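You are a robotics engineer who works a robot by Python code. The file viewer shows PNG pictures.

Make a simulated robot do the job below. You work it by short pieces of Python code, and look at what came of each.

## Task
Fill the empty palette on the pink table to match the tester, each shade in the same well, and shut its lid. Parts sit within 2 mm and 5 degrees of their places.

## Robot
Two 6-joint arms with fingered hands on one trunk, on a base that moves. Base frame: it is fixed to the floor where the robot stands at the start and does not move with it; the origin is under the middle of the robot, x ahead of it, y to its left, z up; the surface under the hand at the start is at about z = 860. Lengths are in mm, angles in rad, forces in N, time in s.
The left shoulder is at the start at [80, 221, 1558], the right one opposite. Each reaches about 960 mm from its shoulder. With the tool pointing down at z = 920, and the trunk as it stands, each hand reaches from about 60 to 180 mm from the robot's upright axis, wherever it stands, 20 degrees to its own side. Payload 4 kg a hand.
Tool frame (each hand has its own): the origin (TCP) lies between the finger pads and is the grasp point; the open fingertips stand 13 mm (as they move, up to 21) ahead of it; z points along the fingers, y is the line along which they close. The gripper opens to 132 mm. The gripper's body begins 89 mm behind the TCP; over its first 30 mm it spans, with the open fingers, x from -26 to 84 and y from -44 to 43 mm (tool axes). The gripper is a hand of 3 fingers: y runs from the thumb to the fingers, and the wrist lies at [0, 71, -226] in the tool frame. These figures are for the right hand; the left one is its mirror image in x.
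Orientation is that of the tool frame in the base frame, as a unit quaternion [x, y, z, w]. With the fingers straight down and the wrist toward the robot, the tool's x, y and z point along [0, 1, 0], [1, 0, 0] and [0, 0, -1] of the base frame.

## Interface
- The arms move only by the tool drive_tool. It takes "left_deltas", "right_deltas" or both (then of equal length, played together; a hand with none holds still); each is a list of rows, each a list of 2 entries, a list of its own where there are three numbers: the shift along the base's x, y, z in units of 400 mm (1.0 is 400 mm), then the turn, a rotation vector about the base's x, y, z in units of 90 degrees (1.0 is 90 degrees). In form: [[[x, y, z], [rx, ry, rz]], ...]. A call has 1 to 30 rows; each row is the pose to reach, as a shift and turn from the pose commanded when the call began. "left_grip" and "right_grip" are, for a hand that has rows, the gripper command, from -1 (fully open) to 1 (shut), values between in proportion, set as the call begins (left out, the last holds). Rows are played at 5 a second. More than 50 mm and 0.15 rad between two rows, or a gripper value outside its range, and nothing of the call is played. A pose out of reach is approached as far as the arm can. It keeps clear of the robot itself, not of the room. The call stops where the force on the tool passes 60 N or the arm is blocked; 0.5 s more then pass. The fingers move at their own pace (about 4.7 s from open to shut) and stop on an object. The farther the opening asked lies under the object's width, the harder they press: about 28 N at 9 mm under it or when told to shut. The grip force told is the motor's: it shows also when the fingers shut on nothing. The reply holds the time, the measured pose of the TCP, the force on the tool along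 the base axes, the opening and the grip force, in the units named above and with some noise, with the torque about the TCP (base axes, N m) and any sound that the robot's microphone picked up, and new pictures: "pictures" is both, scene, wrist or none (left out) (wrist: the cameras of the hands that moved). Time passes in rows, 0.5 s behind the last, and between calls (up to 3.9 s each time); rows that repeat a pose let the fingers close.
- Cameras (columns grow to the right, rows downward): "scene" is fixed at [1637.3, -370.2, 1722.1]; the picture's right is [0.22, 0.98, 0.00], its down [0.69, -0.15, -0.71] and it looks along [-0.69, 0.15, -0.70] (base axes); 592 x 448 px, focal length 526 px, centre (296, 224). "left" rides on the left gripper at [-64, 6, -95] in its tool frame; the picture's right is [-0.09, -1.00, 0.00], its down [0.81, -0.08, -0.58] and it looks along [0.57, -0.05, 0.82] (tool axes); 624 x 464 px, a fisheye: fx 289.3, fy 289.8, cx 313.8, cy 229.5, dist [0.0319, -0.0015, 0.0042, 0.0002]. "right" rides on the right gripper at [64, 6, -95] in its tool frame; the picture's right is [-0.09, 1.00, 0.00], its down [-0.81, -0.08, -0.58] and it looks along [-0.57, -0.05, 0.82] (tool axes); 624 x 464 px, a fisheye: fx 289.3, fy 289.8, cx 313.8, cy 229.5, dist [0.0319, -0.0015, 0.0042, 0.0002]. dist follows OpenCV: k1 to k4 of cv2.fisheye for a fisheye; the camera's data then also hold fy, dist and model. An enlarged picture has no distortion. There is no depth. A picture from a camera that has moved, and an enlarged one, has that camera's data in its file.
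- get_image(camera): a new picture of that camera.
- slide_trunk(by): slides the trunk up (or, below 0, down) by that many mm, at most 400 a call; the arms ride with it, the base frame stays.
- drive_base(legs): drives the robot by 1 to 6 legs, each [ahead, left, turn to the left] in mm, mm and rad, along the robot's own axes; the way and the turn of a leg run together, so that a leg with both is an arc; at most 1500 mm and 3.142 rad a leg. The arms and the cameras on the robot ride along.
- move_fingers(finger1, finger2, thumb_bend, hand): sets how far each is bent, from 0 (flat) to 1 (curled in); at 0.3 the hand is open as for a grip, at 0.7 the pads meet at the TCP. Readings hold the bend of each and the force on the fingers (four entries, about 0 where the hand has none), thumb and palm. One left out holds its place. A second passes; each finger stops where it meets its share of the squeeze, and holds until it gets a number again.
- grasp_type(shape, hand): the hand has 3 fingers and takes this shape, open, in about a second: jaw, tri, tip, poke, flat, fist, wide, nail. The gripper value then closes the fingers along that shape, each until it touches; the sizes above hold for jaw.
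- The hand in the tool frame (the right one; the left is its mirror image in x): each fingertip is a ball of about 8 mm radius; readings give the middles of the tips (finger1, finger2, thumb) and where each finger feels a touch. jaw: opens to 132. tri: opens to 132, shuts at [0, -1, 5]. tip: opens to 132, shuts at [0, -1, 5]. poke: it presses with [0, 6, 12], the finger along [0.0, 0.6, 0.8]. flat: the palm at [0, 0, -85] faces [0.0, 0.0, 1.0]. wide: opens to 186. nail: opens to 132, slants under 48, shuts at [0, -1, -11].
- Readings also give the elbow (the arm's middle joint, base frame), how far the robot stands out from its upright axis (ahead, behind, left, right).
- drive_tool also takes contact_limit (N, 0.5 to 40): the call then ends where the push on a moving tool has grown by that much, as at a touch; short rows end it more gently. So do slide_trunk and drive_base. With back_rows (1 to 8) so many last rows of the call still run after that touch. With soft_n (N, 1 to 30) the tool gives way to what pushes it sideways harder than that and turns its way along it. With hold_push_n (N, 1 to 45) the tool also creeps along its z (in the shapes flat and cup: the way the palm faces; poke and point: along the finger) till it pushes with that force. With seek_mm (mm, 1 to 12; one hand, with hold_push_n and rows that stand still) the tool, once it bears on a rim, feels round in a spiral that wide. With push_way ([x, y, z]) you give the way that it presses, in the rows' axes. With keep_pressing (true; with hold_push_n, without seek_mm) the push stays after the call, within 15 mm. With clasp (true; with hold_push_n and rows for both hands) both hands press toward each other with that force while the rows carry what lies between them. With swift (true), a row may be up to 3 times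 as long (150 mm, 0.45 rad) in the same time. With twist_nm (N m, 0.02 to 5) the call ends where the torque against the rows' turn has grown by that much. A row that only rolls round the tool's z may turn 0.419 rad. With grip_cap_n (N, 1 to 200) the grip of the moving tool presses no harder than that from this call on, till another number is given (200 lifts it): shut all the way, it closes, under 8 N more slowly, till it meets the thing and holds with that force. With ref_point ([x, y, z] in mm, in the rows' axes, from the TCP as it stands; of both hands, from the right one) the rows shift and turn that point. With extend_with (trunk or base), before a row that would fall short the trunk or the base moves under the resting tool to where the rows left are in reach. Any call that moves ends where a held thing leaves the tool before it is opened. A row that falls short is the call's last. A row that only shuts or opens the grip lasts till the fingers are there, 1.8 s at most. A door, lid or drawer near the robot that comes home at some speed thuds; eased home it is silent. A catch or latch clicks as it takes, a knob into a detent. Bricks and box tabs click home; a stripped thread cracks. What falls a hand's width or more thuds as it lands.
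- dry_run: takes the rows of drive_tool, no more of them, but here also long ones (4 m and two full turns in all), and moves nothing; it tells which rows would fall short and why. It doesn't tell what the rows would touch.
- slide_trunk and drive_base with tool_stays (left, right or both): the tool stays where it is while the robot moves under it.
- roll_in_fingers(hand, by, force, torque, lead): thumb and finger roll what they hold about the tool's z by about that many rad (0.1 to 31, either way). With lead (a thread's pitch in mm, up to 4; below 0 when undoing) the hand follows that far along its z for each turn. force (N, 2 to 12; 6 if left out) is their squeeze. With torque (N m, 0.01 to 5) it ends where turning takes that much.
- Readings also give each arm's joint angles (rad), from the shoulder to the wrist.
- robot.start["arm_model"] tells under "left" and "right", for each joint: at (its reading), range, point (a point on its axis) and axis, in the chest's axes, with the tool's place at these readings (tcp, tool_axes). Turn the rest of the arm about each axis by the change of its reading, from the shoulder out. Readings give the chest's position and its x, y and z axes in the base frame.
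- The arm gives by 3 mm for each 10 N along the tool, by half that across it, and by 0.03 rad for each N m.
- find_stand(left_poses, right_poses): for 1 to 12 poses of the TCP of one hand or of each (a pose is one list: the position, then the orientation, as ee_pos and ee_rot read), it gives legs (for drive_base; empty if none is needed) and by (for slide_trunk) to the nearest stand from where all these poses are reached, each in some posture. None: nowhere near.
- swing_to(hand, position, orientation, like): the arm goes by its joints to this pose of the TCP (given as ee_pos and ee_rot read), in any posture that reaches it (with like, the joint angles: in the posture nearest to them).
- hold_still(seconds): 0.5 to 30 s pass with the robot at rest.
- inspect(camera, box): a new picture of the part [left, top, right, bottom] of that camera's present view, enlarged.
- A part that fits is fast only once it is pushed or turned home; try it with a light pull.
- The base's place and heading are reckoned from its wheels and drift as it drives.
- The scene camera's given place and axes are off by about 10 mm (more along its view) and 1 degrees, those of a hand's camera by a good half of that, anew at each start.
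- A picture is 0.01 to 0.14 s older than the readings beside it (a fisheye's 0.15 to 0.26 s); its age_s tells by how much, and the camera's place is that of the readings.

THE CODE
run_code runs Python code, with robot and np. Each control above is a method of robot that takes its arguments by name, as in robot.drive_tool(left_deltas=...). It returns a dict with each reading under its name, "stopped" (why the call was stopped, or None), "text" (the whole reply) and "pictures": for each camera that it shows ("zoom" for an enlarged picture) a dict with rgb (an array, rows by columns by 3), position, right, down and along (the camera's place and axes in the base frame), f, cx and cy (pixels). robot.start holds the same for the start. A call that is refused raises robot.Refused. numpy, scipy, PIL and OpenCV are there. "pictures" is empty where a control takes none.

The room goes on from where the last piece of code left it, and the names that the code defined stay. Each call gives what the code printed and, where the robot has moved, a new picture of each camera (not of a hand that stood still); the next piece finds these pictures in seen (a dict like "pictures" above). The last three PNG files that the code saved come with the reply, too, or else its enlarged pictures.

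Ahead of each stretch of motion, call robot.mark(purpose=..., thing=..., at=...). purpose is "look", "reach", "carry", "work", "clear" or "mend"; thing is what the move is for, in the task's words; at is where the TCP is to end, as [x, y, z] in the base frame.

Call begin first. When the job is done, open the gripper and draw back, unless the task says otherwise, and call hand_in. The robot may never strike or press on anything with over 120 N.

Request:
begin()

```text
The code runs in /workdir/runs/start0.
time: 0.0
left_ee_pos: [600.8, 221.9, 941.9]
left_ee_rot: [0.707, 0.707, -0.001, 0.0]
left_contact_force: [-0.2, 0.6, -1.2]
left_moment: [0.01, 0.01, 0.0]
left_finger_gap: 132.0
left_gripper_force: 0.1
left_shape: jaw
left_bend: [0.3, 0.3, 0.3]
left_finger forces: [0.1, 0.0, 0.0, 0.0, 0.1, 0.0]
left_fingertips: [[-11.9, 73.1, 5.2], [12.2, 73.8, 4.7], [-0.2, -75.0, 3.9]]
left_joint angles: [0.0, 0.677, 0.0, 0.648, 0.0, -2.021, 0.0]
left_elbow: [349.1, 218.9, 1289.6]
right_ee_pos: [599.5, -221.1, 941.9]
right_ee_rot: [0.707, 0.707, 0.0, -0.001]
right_contact_force: [-0.1, 1.5, 0.7]
right_moment: [-0.01, -0.01, -0.03]
right_finger_gap: 132.0
right_gripper_force: 0.1
right_shape: jaw
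right_bend: [0.3, 0.3, 0.3]
right_finger forces: [0.0, 0.0, 0.1, 0.0, 0.1, 0.0]
right_fingertips: [[11.6, 74.4, 5.2], [-12.0, 74.0, 4.1], [0.4, -75.6, 3.6]]
right_joint angles: [0.0, 0.677, 0.0, 0.651, 0.0, -2.023, 0.0]
right_elbow: [343.2, -222.4, 1288.4]
trunk travel left (down, up): [-811.0, 29.0]
robot x, y, heading: [-1.1, -1.5, -0.003]
stands out: [726.0, 290.0, 292.0, 293.0]
chest position: [4.7, 0.8, 1558.1]
chest axes: [[1.0, 0.0, -0.0036], [0.0, 1.0, 0.0], [0.0036, 0.0, 1.0]]
at 0 s; pictures: scene, right, left
```

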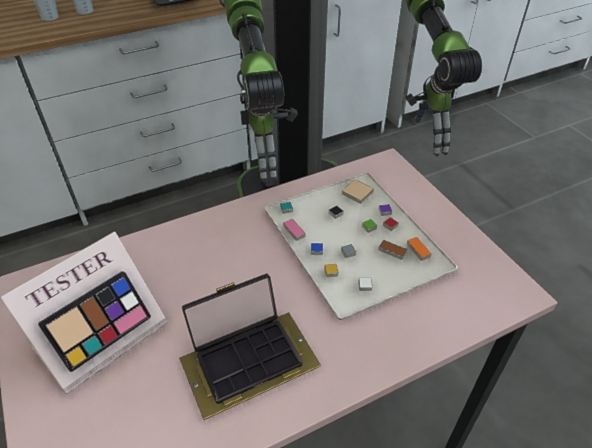

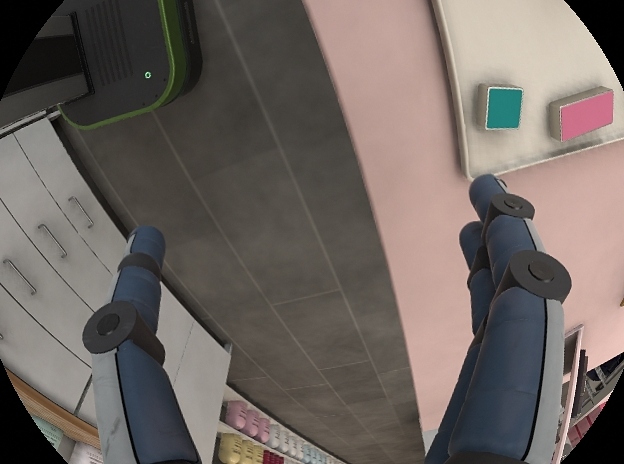

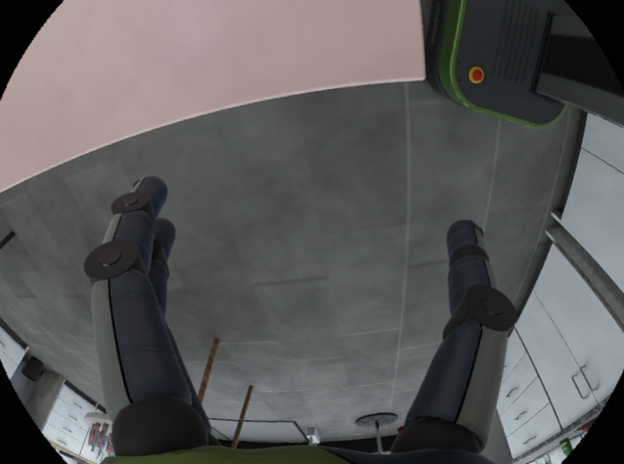

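```python
from PIL import Image
import cv2, json
print(robot.start.keys())
print(robot.start['arm_model'])
for k,v in robot.start['pictures'].items():
    print(k,{a:b for a,b in v.items() if a!='rgb'})
Z={}
for n,b in dict(tester=[0,225,180,400],pal=[170,265,330,425],tray=[255,160,465,325]).items():
    r=robot.inspect(camera='scene',box=b)
    z=r['pictures']['zoom'];Z[n]=z
    print({a:b for a,b in z.items() if a!='rgb'},z['rgb'].shape)
    Image.fromarray(z['rgb']).save(n+'.png')
```

```text
dict_keys(['stopped', 'text', 'time', 'left_ee_pos', 'left_ee_rot', 'left_contact_force', 'left_moment', 'left_finger_gap', 'left_gripper_force', 'left_shape', 'left_bend', 'left_finger forces', 'left_fingertips', 'left_joint angles', 'left_elbow', 'right_ee_pos', 'right_ee_rot', 'right_contact_force', 'right_moment', 'right_finger_gap', 'right_gripper_force', 'right_shape', 'right_bend', 'right_finger forces', 'right_fingertips', 'right_joint angles', 'right_elbow', 'trunk travel left (down, up)', 'robot x, y, heading', 'stands out', 'chest position', 'chest axes', 'pictures', 'arm_model'])
{'left': {'at': [0.0, 0.67736, 0.0, 0.64752, 0.0, -2.02074, 0.0], 'range': [[-1.8675, 1.8675], [-1.15192, 2.16421], [0.0, 0.0], [0.03491, 2.56563], [-2.86234, 2.86234], [-2.00713, 2.00713], [-3.00197, 3.00197]], 'point': [[74.0, 220.8, 104.0], [74.4, 220.8, 0.4], [145.2, 220.8, -87.0], [340.0, 220.9, -267.0], [437.1, 220.9, -330.1], [662.9, 220.9, -385.9], [618.2, 220.9, -439.8]], 'axis': [[-0.0036, 0.0, 1.0], [0.0, -1.0, 0.0], [0.0, 0.0, 0.0], [0.0, -1.0, 0.0], [-0.9708, 0.0, 0.2399], [0.0, -1.0, 0.0], [0.6382, 0.0001, 0.7699]], 'slides': [False, False, False, False, False, False, False], 'tcp': [593.5, 220.9, -612.0], 'tool_axes': [[-0.0001, 1.0, 0.0], [1.0, 0.0001, 0.006], [0.006, 0.0, -1.0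]]}, 'right': {'at': [0.0, 0.67632, 0.0, 0.65153, 0.0, -2.02371, 0.0], 'range': [[-1.8675, 1.8675], [-1.15192, 2.16421], [0.0, 0.0], [0.03491, 2.56563], [-2.86234, 2.86234], [-2.00713, 2.00713], [-3.00197, 3.00197]], 'point': [[74.0, -220.8, 104.0], [74.4, -220.8, 0.4], [145.1, -220.8, -87.1], [339.7, -220.8, -267.3], [437.0, -220.8, -330.1], [663.0, -220.8, -385.3], [618.3, -220.8, -439.2]], 'axis': [[0.0036, 0.0, -1.0], [0.0, -1.0, 0.0], [0.0, 0.0, 0.0], [0.0, -1.0, 0.0], [0.9715, 0.0, -0.2371], [0.0, -1.0, 0.0], [-0.6382, 0.0, -0.7698]], 'slides': [False, False, False, False, False, False, False], 'tcp': [593.6, -220.8, -611.3], 'tool_axes': [[0.0, 1.0, 0.0], [1.0, 0.0, 0.0059], [0.0059, 0.0, -1.0]]}}
scene {'position': array([1637.3, -370.2, 1722.1]), 'right': array([0.2172, 0.9761, 0.    ]), 'down': array([ 0.6867, -0.1528, -0.7106]), 'along': array([-0.6937,  0.1544, -0.7035]), 'f': 526.3, 'cx': 296.0, 'cy': 224.0, 'age_s': 0.114}
right {'position': array([ 606.4, -156.6, 1037.1]), 'right': array([ 9.958e-01, -9.170e-02, -9.000e-04]), 'down': array([-0.0744, -0.8141,  0.5759]), 'along': array([-0.0536, -0.5735, -0.8175]), 'f': 289.3, 'cx': 313.8, 'cy': 229.5, 'fy': 289.8, 'dist': array([ 0.0319, -0.0015,  0.0042,  0.0002]), 'model': 'fisheye', 'age_s': 0.196}
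left {'position': array([ 606.4,  157.6, 1036.4]), 'right': array([-0.9956, -0.0934,  0.002 ]), 'down': array([-0.0752,  0.8142,  0.5756]), 'along': array([-0.0553,  0.5729, -0.8177]), 'f': 289.3, 'cx': 313.8, 'cy': 229.5, 'fy': 289.8, 'dist': array([ 0.0319, -0.0015,  0.0042,  0.0002]), 'model': 'fisheye', 'age_s': 0.232}
{'position': array([1637.3, -370.2, 1722.1]), 'right': array([0.2172, 0.9761, 0.    ]), 'down': array([ 0.6867, -0.1528, -0.7106]), 'along': array([-0.6937,  0.1544, -0.7035]), 'f': 1347.2, 'cx': 757.8, 'cy': -2.6, 'age_s': 0.114} (448, 592, 3)
{'position': array([1637.3, -370.2, 1722.1]), 'right': array([0.2172, 0.9761, 0.    ]), 'down': array([ 0.6867, -0.1528, -0.7106]), 'along': array([-0.6937,  0.1544, -0.7035]), 'f': 1473.5, 'cx': 424.8, 'cy': -114.8, 'age_s': 0.114} (448, 592, 3)
{'position': array([1637.3, -370.2, 1722.1]), 'right': array([0.2172, 0.9761, 0.    ]), 'down': array([ 0.6867, -0.1528, -0.7106]), 'along': array([-0.6937,  0.1544, -0.7035]), 'f': 1428.9, 'cx': 122.2, 'cy': 173.8, 'age_s': 0.114} (448, 592, 3)
at 0 s; pictures: tester.png, pal.png, tray.png
```

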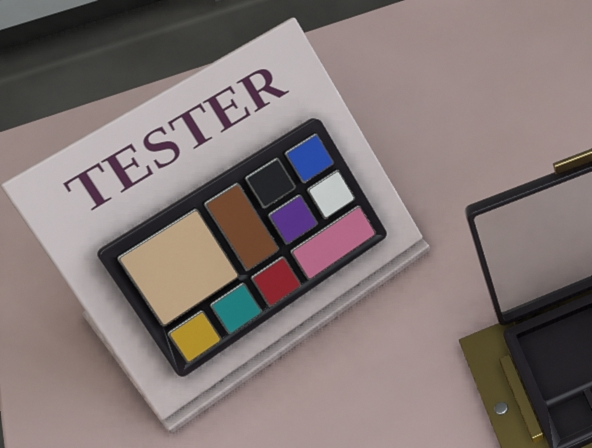

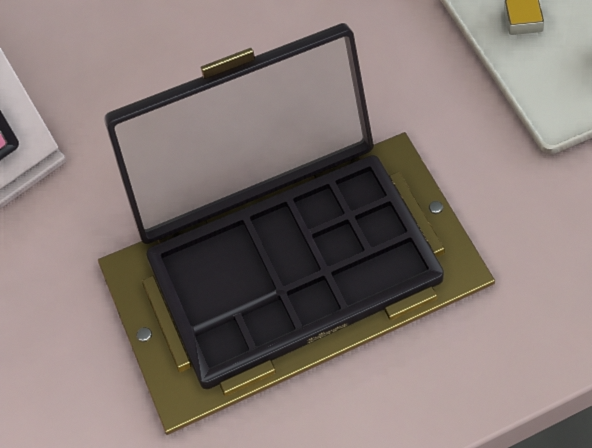

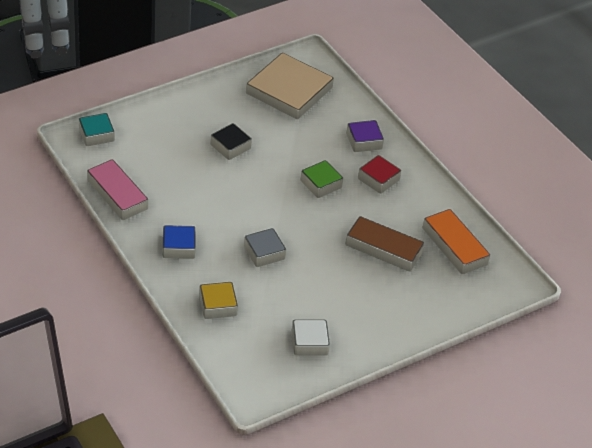

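```python
def ray(c,u,v):
    if c.get('model')=='fisheye':
        K=np.array([[c['f'],0,c['cx']],[0,c['fy'],c['cy']],[0,0,1.]])
        p=cv2.fisheye.undistortPoints(np.array([[[u,v]]],float),K,np.array(c['dist'],float))[0,0]
    else:
        p=[(u-c['cx'])/c['f'],(v-c['cy'])/c['f']]
    d=np.array(c['right'])*p[0]+np.array(c['down'])*p[1]+np.array(c['along'])
    return d/np.linalg.norm(d)
def onz(c,u,v,z):
    d=ray(c,u,v);o=np.array(c['position'],float)
    return o+d*(z-o[2])/d[2]
def proj(c,P):
    P=np.atleast_2d(np.array(P,float))-np.array(c['position'],float)
    q=np.stack([P@np.array(c['right']),P@np.array(c['down']),P@np.array(c['along'])],1)
    if c.get('model')=='fisheye':
        r=np.hypot(q[:,0],q[:,1]);th=np.arctan2(r,q[:,2]);k=c['dist']
        td=th*(1+k[0]*th**2+k[1]*th**4+k[2]*th**6+k[3]*th**8)
        return np.stack([c['cx']+c['f']*td*q[:,0]/np.maximum(r,1e-9),c['cy']+c['fy']*td*q[:,1]/np.maximum(r,1e-9)],1)
    return np.stack([c['cx']+c['f']*q[:,0]/q[:,2],c['cy']+c['f']*q[:,1]/q[:,2]],1)
np.set_printoptions(precision=1,suppress=True,linewidth=160)
S=robot.start['pictures']['scene']
print('table', [onz(S,*p,860) for p in [(394,149),(557,303),(0,277),(275,447)]])
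print('tray',[onz(Z['tray'],*p,865) for p in [(38,128),(317,35),(560,292),(243,431)]])
print('plate',[onz(Z['pal'],*p,862) for p in [(99,260),(405,133),(494,282),(167,432)]])
print('pal',[onz(Z['pal'],*p,878) for p in [(148,248),(377,153),(443,272),(203,382)]])
print('tester',[onz(Z['tester'],*p,862) for p in [(170,432),(429,247),(84,318)]])
pp=dict(teal=(97,124),pink=(117,184),black=(231,136),beige=(290,79),purple=(365,130),green=(322,174),red=(380,168),blue=(179,237),grey=(265,242),brown=(384,238),orange=(456,236),yellow=(218,295),white=(311,332))
for k,p in pp.items(): print(k,onz(Z['tray'],*p,874))
Z2={}
for n,b in dict(pal=[185,300,315,410],lid=[175,265,305,365],tester=[30,260,160,380]).items():
    r=robot.inspect(camera='scene',box=b)
    z=r['pictures']['zoom'];Z2[n]=z
    Image.fromarray(z['rgb']).resize((1184,896),Image.LANCZOS).save(n+'2.png')
R0=robot.start['pictures']['right']
print(onz(R0,504,108,874),onz(R0,587,116,874))
```

```text
table [array([562.1, 142.2, 860. ]), array([1123.4,  284.8,  860. ]), array([ 806.7, -826.2,  860. ]), array([1284.3, -326.7,  860. ])]
tray [array([ 720., -242.,  865.]), array([650.1,  38.2, 865. ]), array([996. , 125.5, 865. ]), array([1068.5, -154.3,  865. ])]
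plate [array([1085.7, -467.7,  862. ]), array([1030. , -249.4,  862. ]), array([1158.1, -217.3,  862. ]), array([1213.2, -435.2,  862. ])]
pal [array([1094. , -434.2,  878. ]), array([1053.4, -273.9,  878. ]), array([1152.9, -250.4,  878. ]), array([1194.4, -409.6,  878. ])]
tester [array([1114.5, -666. ,  862. ]), array([ 999.3, -485.7,  862. ]), array([1007.5, -735.1,  862. ])]
teal [ 735.8 -192.1  874. ]
pink [ 811.9 -191.   874. ]
black [776.  -81.9 874. ]
beige [715.   -9.5 874. ]
purple [794.   34.1 874. ]
green [837.9 -19.6 874. ]
red [841.6  30.6 874. ]
blue [ 881.8 -155.   874. ]
grey [902.1 -88.8 874. ]
brown [918.8   6.2 874. ]
orange [929.3  63.7 874. ]
yellow [ 947.9 -140.5  874. ]
white [998.7 -81.3 874. ]
[ 722.1 -189.8  874. ] [ 802.5 -188.9  874. ]
at 0 s; pictures: pal2.png, lid2.png, tester2.png
```

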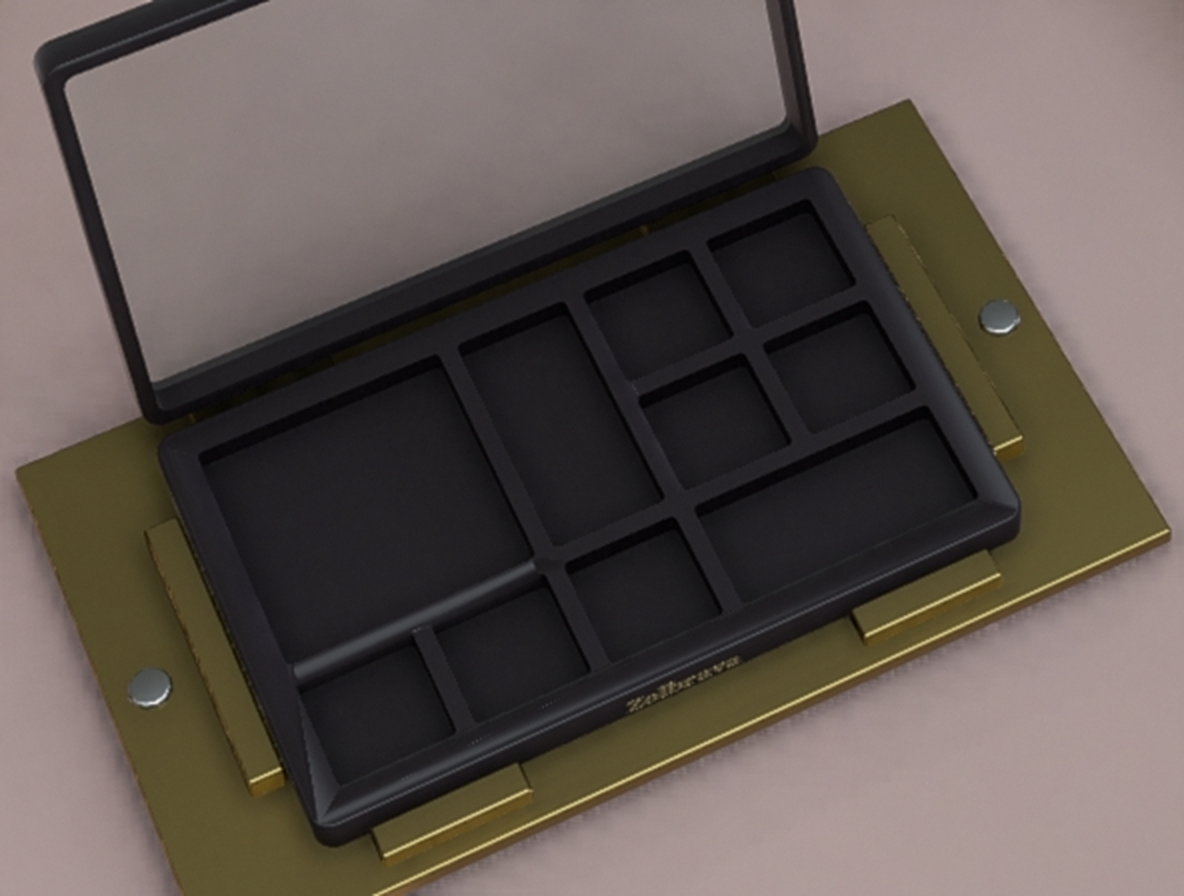

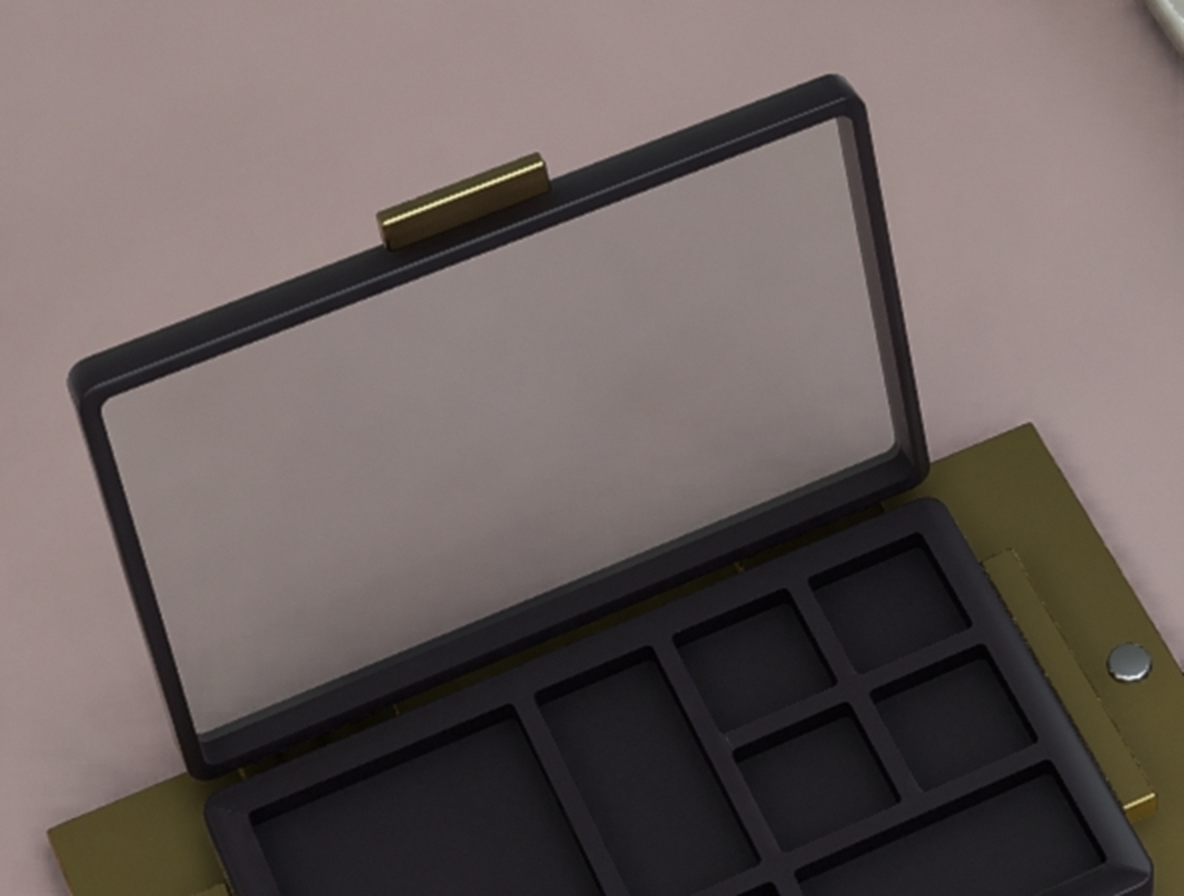

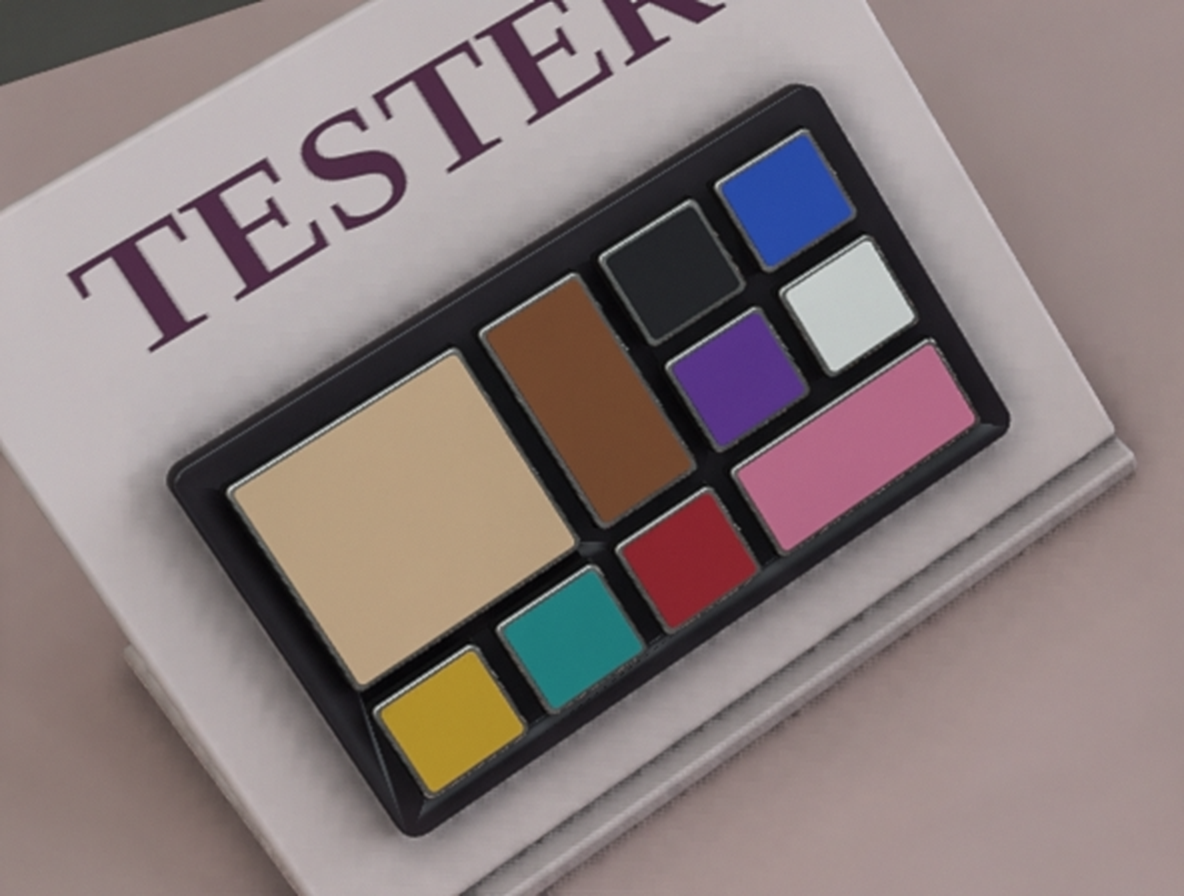

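```python
def zoom(cam,box,name=None,scale=2):
    r=robot.inspect(camera=cam,box=[int(round(b)) for b in box])
    z=r['pictures']['zoom']
    if name:
        h,w=z['rgb'].shape[:2]
        Image.fromarray(z['rgb']).resize((w*scale,h*scale),Image.LANCZOS).save(name+'.png')
    return z
Z3={}
Z3['a']=zoom('scene',[300,230,390,298],'a')
Z3['b']=zoom('scene',[345,198,435,266],'b')
Z3['c']=zoom('right',[440,70,624,260],'c')
print({a:b for a,b in Z3['c'].items() if a!='rgb'})
```

```text
{'position': array([ 606.4, -156.6, 1037.1]), 'right': array([ 1. , -0.1, -0. ]), 'down': array([-0.1, -0.8,  0.6]), 'along': array([-0.1, -0.6, -0.8]), 'f': 270.1, 'cx': 44.6, 'cy': 579.0, 'age_s': 0.196}
at 0 s; pictures: a.png, b.png, c.png
```

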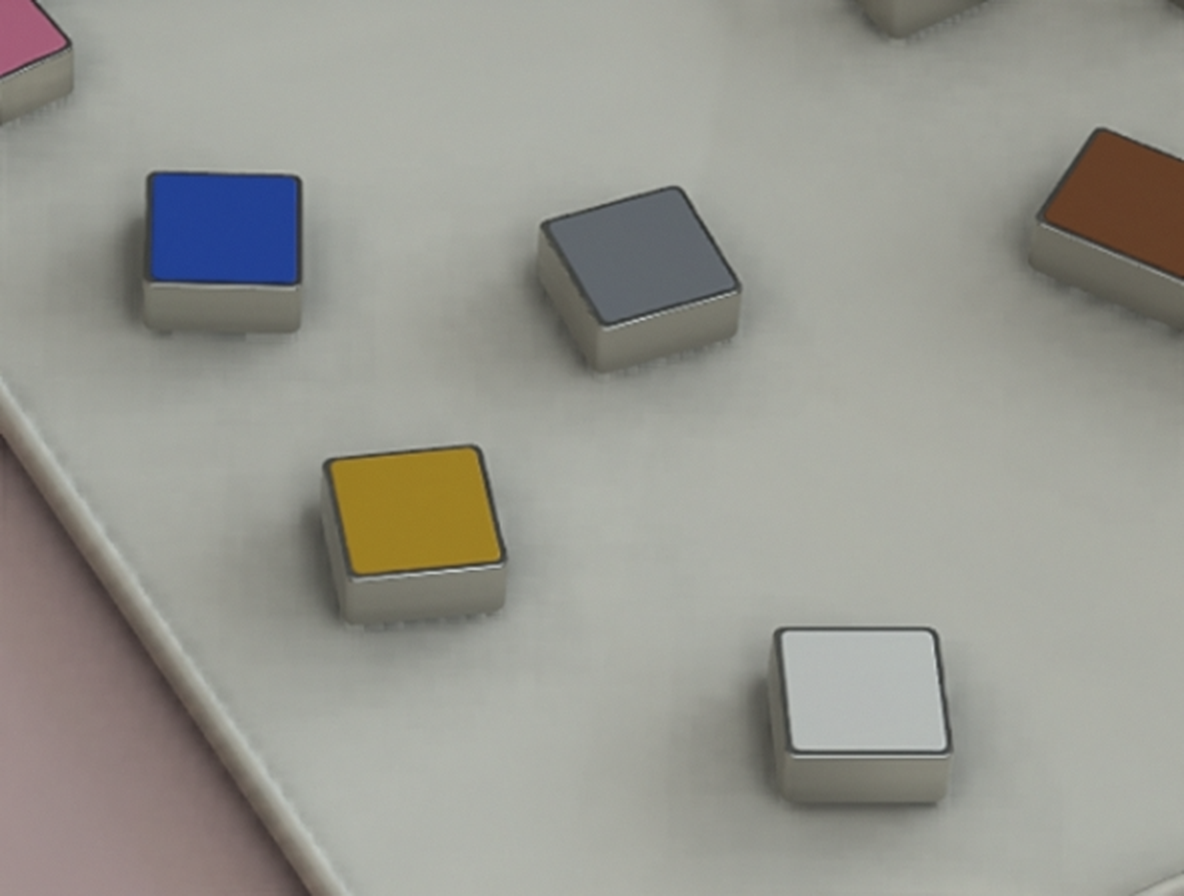

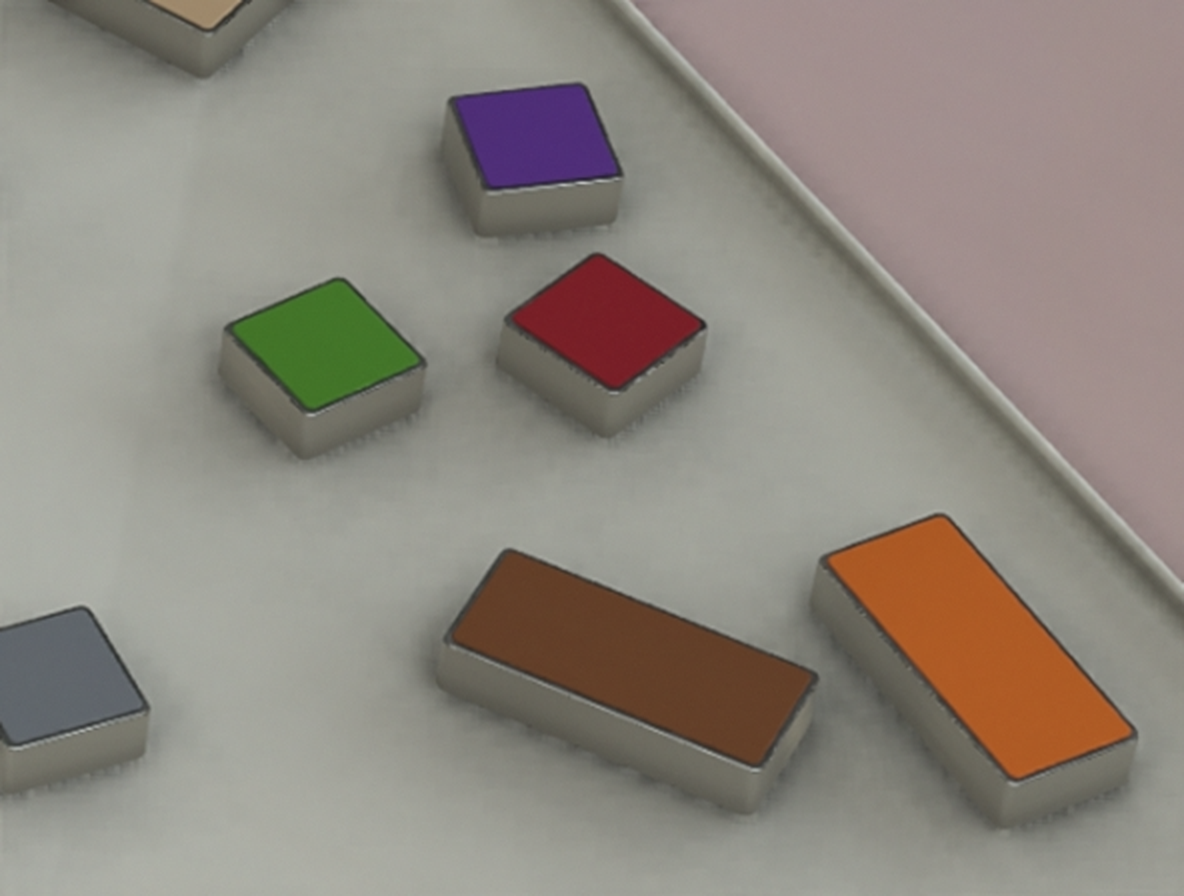

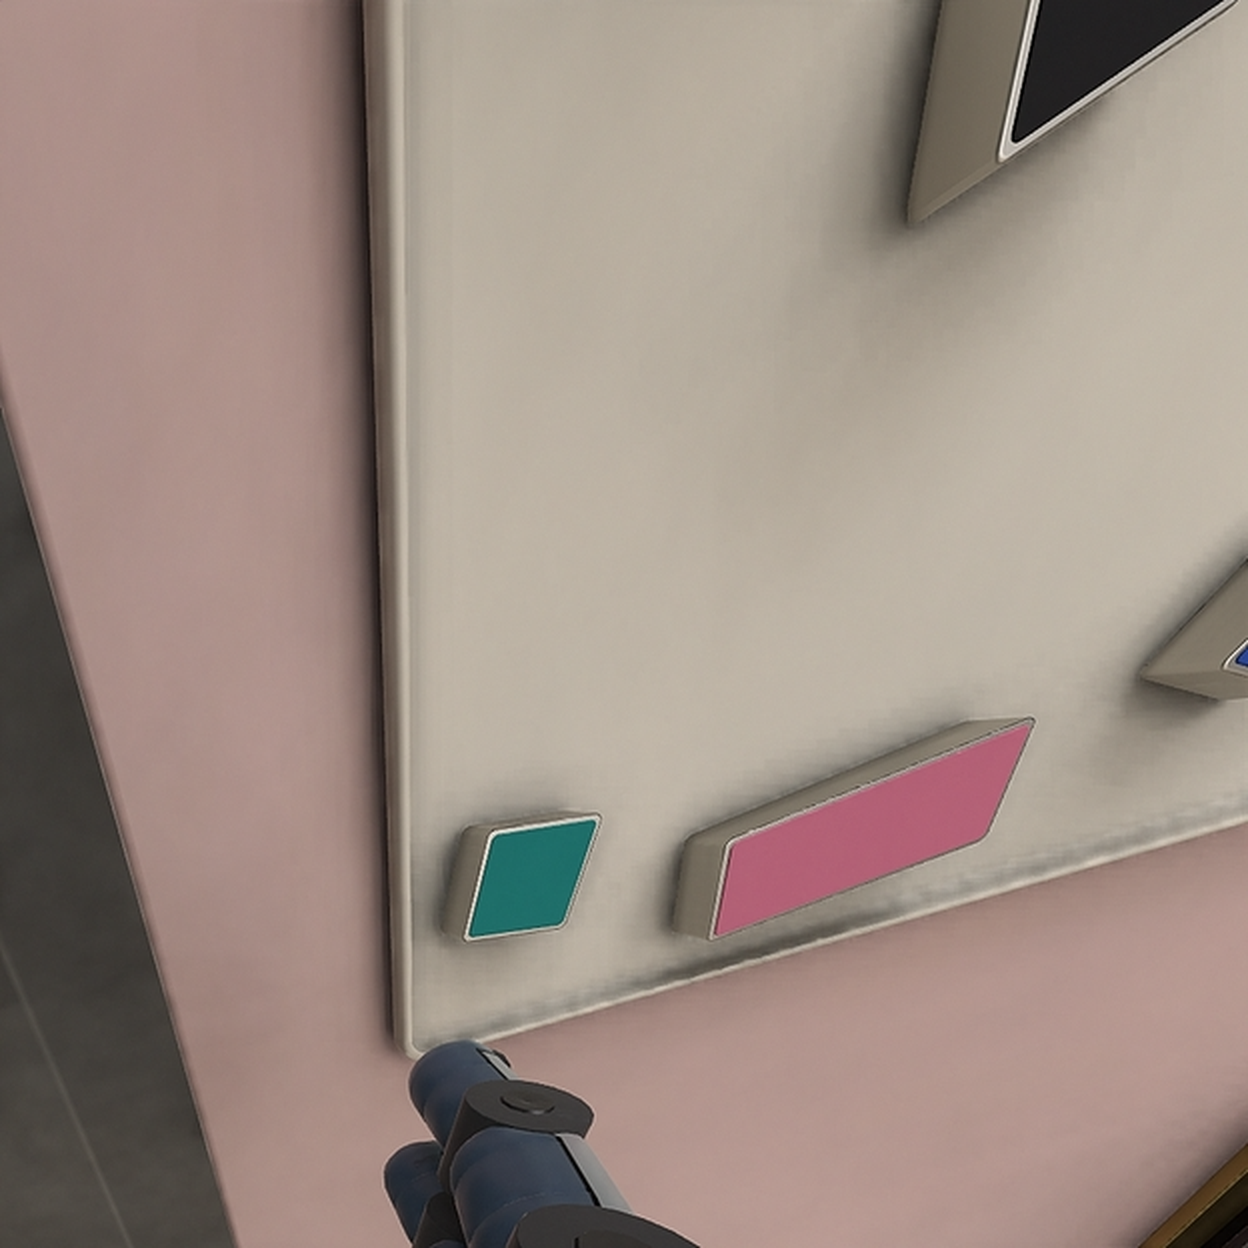

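```python
np.set_printoptions(precision=2,suppress=True,linewidth=170)
def o2(c,u,v,z,s=2): return onz(c,u/s,v/s,z)
def height(c,top,bot,zb,s=2):
    B=o2(c,*bot,zb,s)
    hs=np.arange(-30,150,0.1)
    p=proj(c,B+np.outer(hs,[0,0,1]))*s
    return hs[np.argmin(np.abs(p[:,1]-top[1]))]
a=Z3['a']
print('pan h',height(a,(868,755),(864,803),863))
W=[o2(a,*p,875) for p in [(772,627),(938,627),(954,755),(785,755)]]
print(W,[np.linalg.norm(W[i]-W[i-1]) for i in range(4)])
W=[o2(Z3['b'],*p,875) for p in [(506,545),(822,677),(762,771),(443,638)]]
print(W,[np.linalg.norm(W[i]-W[i-1]) for i in range(4)])
p=Z2['pal']
wells=dict(beige=[(198,456),(439,353),(535,557),(288,664)],brown=[(457,346),(568,300),(665,497),(553,546)],black=[(582,294),(691,249),(735,337),(626,384)],blue=[(706,243),(811,198),(857,286),(750,330)],purple=[(638,398),(747,352),(793,442),(682,489)],white=[(762,344),(869,299),(917,388),(808,434)],pink=[(694,508),(929,404),(979,497),(740,606)],red=[(564,564),(677,516),(723,613),(608,663)],teal=[(431,623),(546,573),(591,671),(474,723)])
for k,w in wells.items():
    W=[o2(p,*q,876) for q in w]
    print(k,np.mean(W,0),np.array([np.linalg.norm(W[i]-W[i-1]) for i in range(4)]))
print('well depth',height(p,(760,220),(760,240),870), 'pal h',height(p,(1005,531),(1005,552),864),'plate h',height(p,(1168,531),(1168,543),860))
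print(robot.start['text'])
```

```text
pan h 11.900000000000595
[array([984.54, -91.69, 875.  ]), array([990.22, -66.14, 875.  ]), array([1015.17,  -71.81,  875.  ]), array([1009.48,  -97.39,  875.  ])] [np.float64(25.58139866666848), np.float64(26.17753279878076), np.float64(25.581243557027747), np.float64(26.206861281760297)]
[array([891.61,  -5.09, 875.  ]), array([931.72,  36.01, 875.  ]), array([949.26,  18.83, 875.  ]), array([909.68, -22.46, 875.  ])] [np.float64(25.06474126623439), np.float64(57.42942363349591), np.float64(24.554139717663368), np.float64(57.2008440056838)]
beige [1119.94 -391.68  876.  ] [57.02 58.1  57.82 57.43]
brown [1108.06 -346.25  876.  ] [56.98 27.46 56.88 26.94]
black [1085.73 -319.99  876.  ] [26.52 27.49 26.27 27.23]
blue [1078.09 -289.88  876.  ] [26.05 27.21 26.74 27.04]
purple [1115.51 -312.14  876.  ] [25.71 27.06 25.9  27.1 ]
white [1107.81 -282.1   876.  ] [25.95 27.09 26.14 27.14]
pink [1142.09 -289.55  876.  ] [26.41 58.26 26.2  58.54]
red [1153.55 -334.92  876.  ] [26.16 26.95 26.14 27.04]
teal [1161.14 -365.17  876.  ] [26.   26.96 25.99 27.04]
well depth 8.100000000000541 pal h 8.800000000000551 plate h 5.000000000000497
time: 0.0
left_ee_pos: [600.8, 221.9, 941.9]
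left_ee_rot: [0.707, 0.707, -0.001, 0.0]
left_contact_force: [-0.2, 0.6, -1.2]
left_moment: [0.01, 0.01, 0.0]
left_finger_gap: 132.0
left_gripper_force: 0.1
left_shape: jaw
left_bend: [0.3, 0.3, 0.3]
left_finger forces: [0.1, 0.0, 0.0, 0.0, 0.1, 0.0]
left_fingertips: [[-11.9, 73.1, 5.2], [12.2, 73.8, 4.7], [-0.2, -75.0, 3.9]]
left_joint angles: [0.0, 0.677, 0.0, 0.648, 0.0, -2.021, 0.0]
left_elbow: [349.1, 218.9, 1289.6]
right_ee_pos: [599.5, -221.1, 941.9]
right_ee_rot: [0.707, 0.707, 0.0, -0.001]
right_contact_force: [-0.1, 1.5, 0.7]
right_moment: [-0.01, -0.01, -0.03]
right_finger_gap: 132.0
right_gripper_force: 0.1
right_shape: jaw
right_bend: [0.3, 0.3, 0.3]
right_finger forces: [0.0, 0.0, 0.1, 0.0, 0.1, 0.0]
right_fingertips: [[11.6, 74.4, 5.2], [-12.0, 74.0, 4.1], [0.4, -75.6, 3.6]]
right_joint angles: [0.0, 0.677, 0.0, 0.651, 0.0, -2.023, 0.0]
right_elbow: [343.2, -222.4, 1288.4]
trunk travel left (down, up): [-811.0, 29.0]
robot x, y, heading: [-1.1, -1.5, -0.003]
stands out: [726.0, 290.0, 292.0, 293.0]
chest position: [4.7, 0.8, 1558.1]
chest axes: [[1.0, 0.0, -0.0036], [0.0, 1.0, 0.0], [0.0036, 0.0, 1.0]]
at 0 s; pictures: none, as the robot has not moved
```

```python
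def gam(z,name,g=0.5,scale=2,gain=1.):
    im=(np.clip(z['rgb']/255.*gain,0,1)**g*255).astype(np.uint8)
    h,w=im.shape[:2]
    Image.fromarray(im).resize((w*scale,h*scale),Image.LANCZOS).save(name+'.png')
z1=zoom('scene',[245,310,311,360]);gam(z1,'a',0.8,gain=3)
z2=zoom('scene',[180,335,246,385]);gam(z2,'b',0.8,gain=3)
z3=zoom('scene',[34,305,110,375]);gam(z3,'c',0.7,gain=1.3)
```

```text
at 0 s; pictures: a.png, b.png, c.png
```

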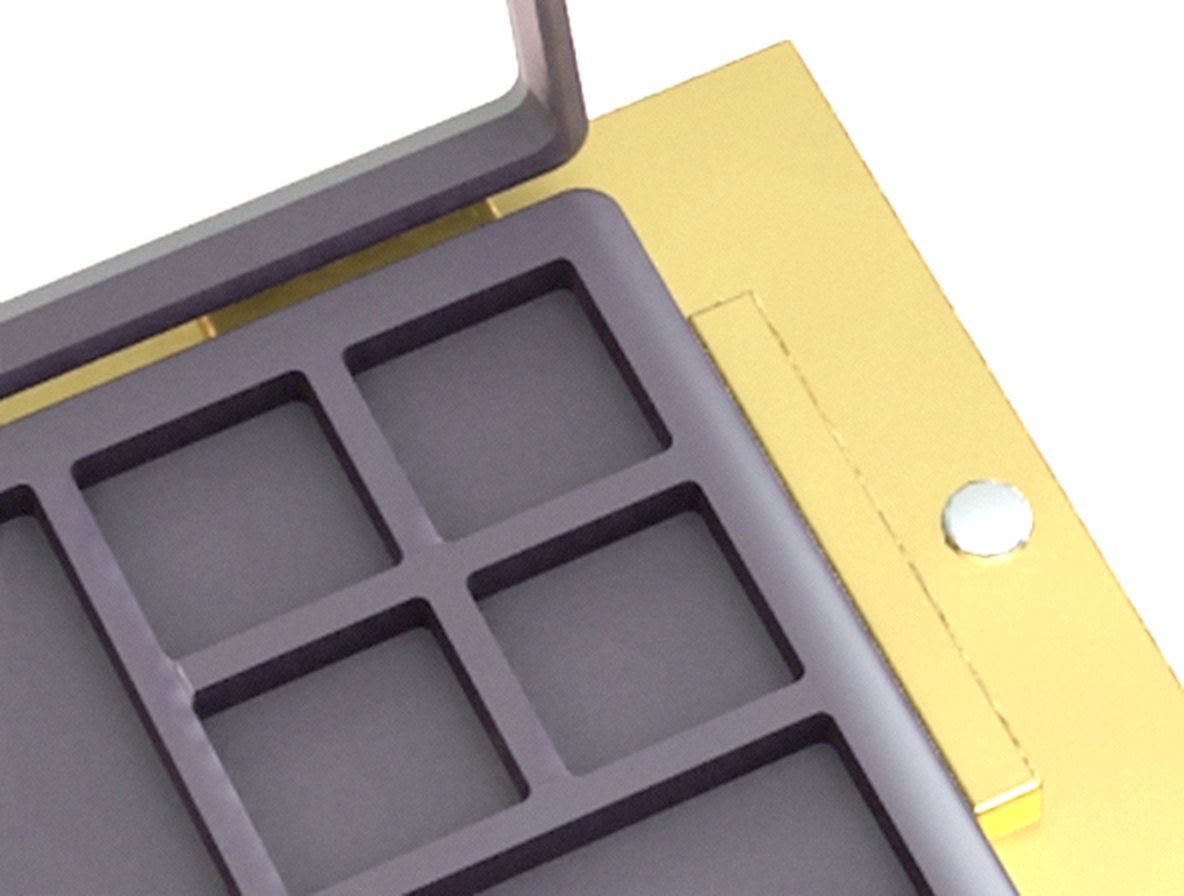

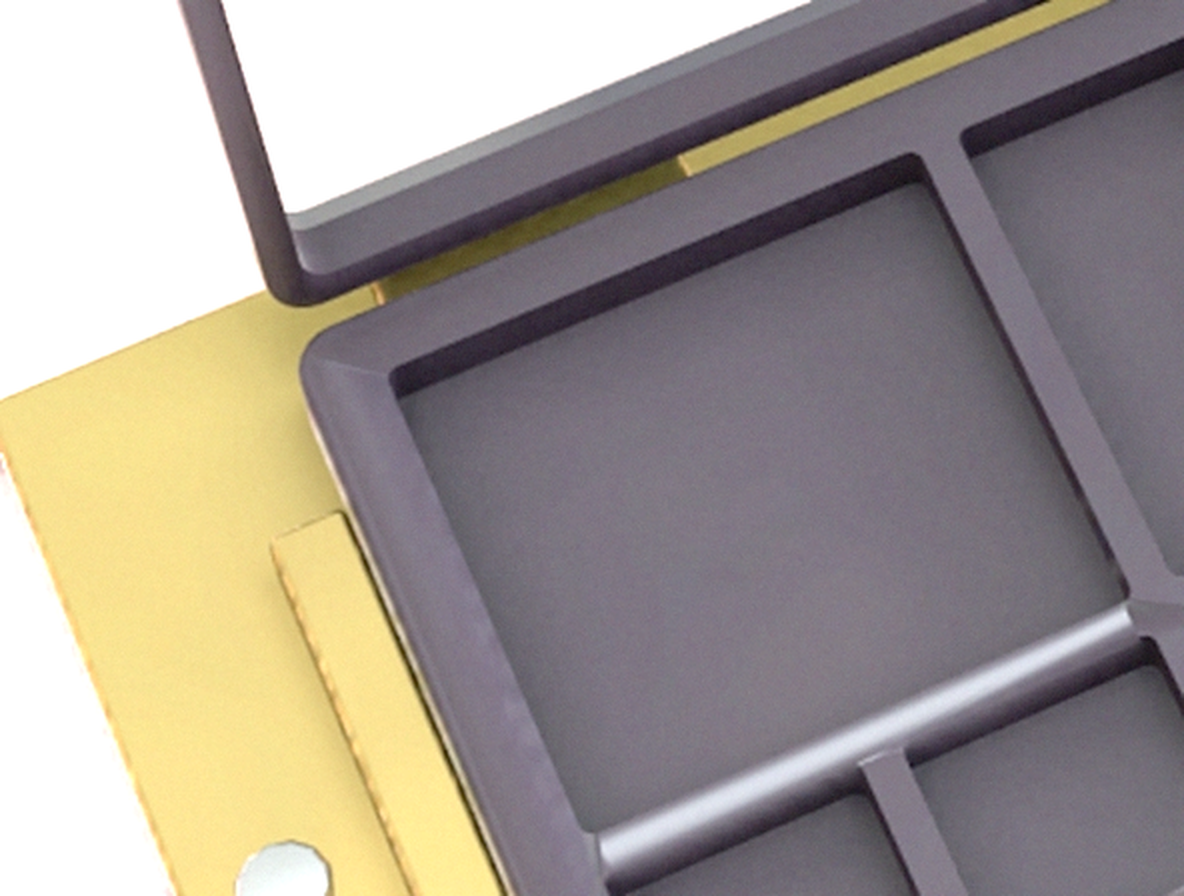

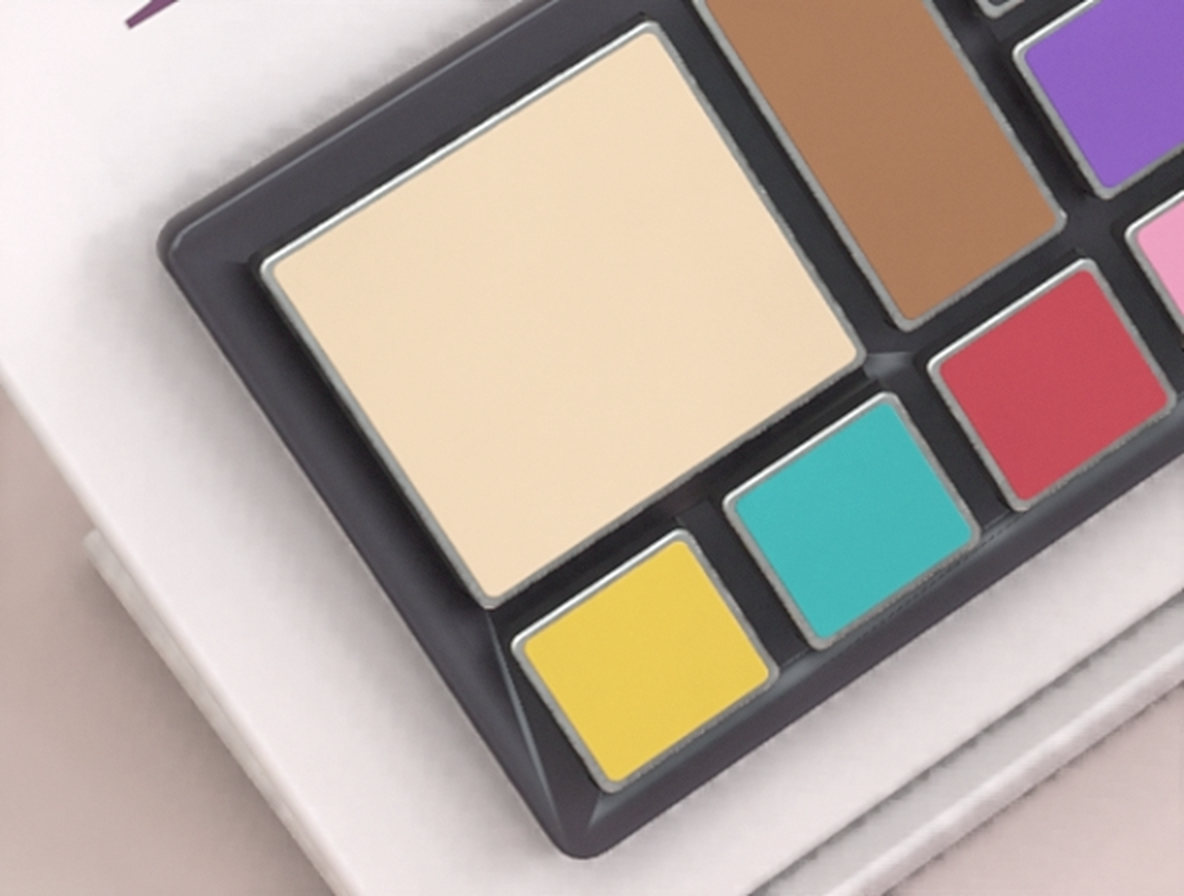

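```python
print('depth',height(z2,(915,152),(915,183),871),height(z1,(568,257),(566,288),871))
# palette frame
U=np.array([1078.09-1085.73,-289.88+319.99,0]);U/=np.linalg.norm(U)   # along hinge, toward +y
V=np.array([U[1],-U[0],0])  # toward front (away from robot)
print(U,V,np.degrees(np.arctan2(V[1],V[0])))
C=np.array([1108.06,-346.25,876])+V*15.3
def toP(P): d=np.array(P)-C; return np.array([d@U,d@V,d[2]])
L=Z2['lid']
for n,q in dict(a=(945,492),b=(200,795)).items(): print(n,toP(o2(L,*q,876)))
for n,q in dict(c=(1024,510),d=(322,830)).items(): print(n,toP(o2(p,*q,876)))
def onplane(c,u,v,P0,n,s=2):
    d=ray(c,u/s,v/s);o=np.array(c['position']);return o+d*((P0-o)@n)/(d@n)
for n,q,uu in [('TRin',(862,93),83),('TRout',(838,70),83),('BR',(932,482),83),('TLin',(80,395),-83),('TLout',(66,366),-83),('BL',(192,782),-83)]:
    print(n,toP(onplane(L,*q,C+U*uu,U)))
for k in pp: print(k,toP(onz(Z['tray'],*pp[k],875)))
print('table',[toP(onz(S,*q,860)) for q in [(394,149),(557,303),(0,277),(275,447)]])
print('robot',toP([0,0,0]))
print('tester',[toP(onz(Z['tester'],*q,862)) for q in [(170,432),(429,247),(84,318)]])
zoom('scene',[200,0,500,225],'a');zoom('scene',[400,250,592,448],'b');zoom('left',[330,0,624,220],'c')
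```

```text
depth 5.700000000000507 5.600000000000506
[-0.25  0.97  0.  ] [0.97 0.25 0.  ] 14.237547299057393
a [ 84.63 -50.78  -0.  ]
b [-83.17 -52.27   0.  ]
c [82.91 51.98  0.  ]
d [-82.66  52.58   0.  ]
TRin [ 83.   -81.49 101.74]
TRout [ 83.   -93.8   95.92]
BR [ 83.   -53.83   0.86]
TLin [-83.   -83.15  98.94]
TLout [-83.   -93.21  96.11]
BL [-83.   -60.82  -7.6 ]
teal [ 240.48 -337.23   -1.  ]
pink [ 222.91 -263.26   -1.  ]
black [ 337.32 -271.2    -1.  ]
beige [ 422.41 -312.48   -1.  ]
purple [ 445.15 -225.31   -1.  ]
green [ 382.44 -196.05   -1.  ]
red [ 430.14 -180.06   -1.  ]
blue [ 240.51 -186.79   -1.  ]
grey [ 299.63 -150.83   -1.  ]
brown [ 387.51 -111.37   -1.  ]
orange [440.64 -87.01  -1.  ]
yellow [ 238.39 -119.25   -1.  ]
white [283.21 -55.5   -1.  ]
table [array([ 607.7 , -424.38,  -16.  ]), array([607.87, 154.8 , -16.  ]), array([-391.1 , -425.41,  -16.  ]), array([-24.37, 160.29, -16.  ])]
robot [  608.13 -1004.17  -876.  ]
tester [array([-311.51,  -87.69,  -14.  ]), array([-108.41, -155.  ,  -14.  ]), array([-352.14, -208.35,  -14.  ])]
at 0 s; pictures: a.png, b.png, c.png
```

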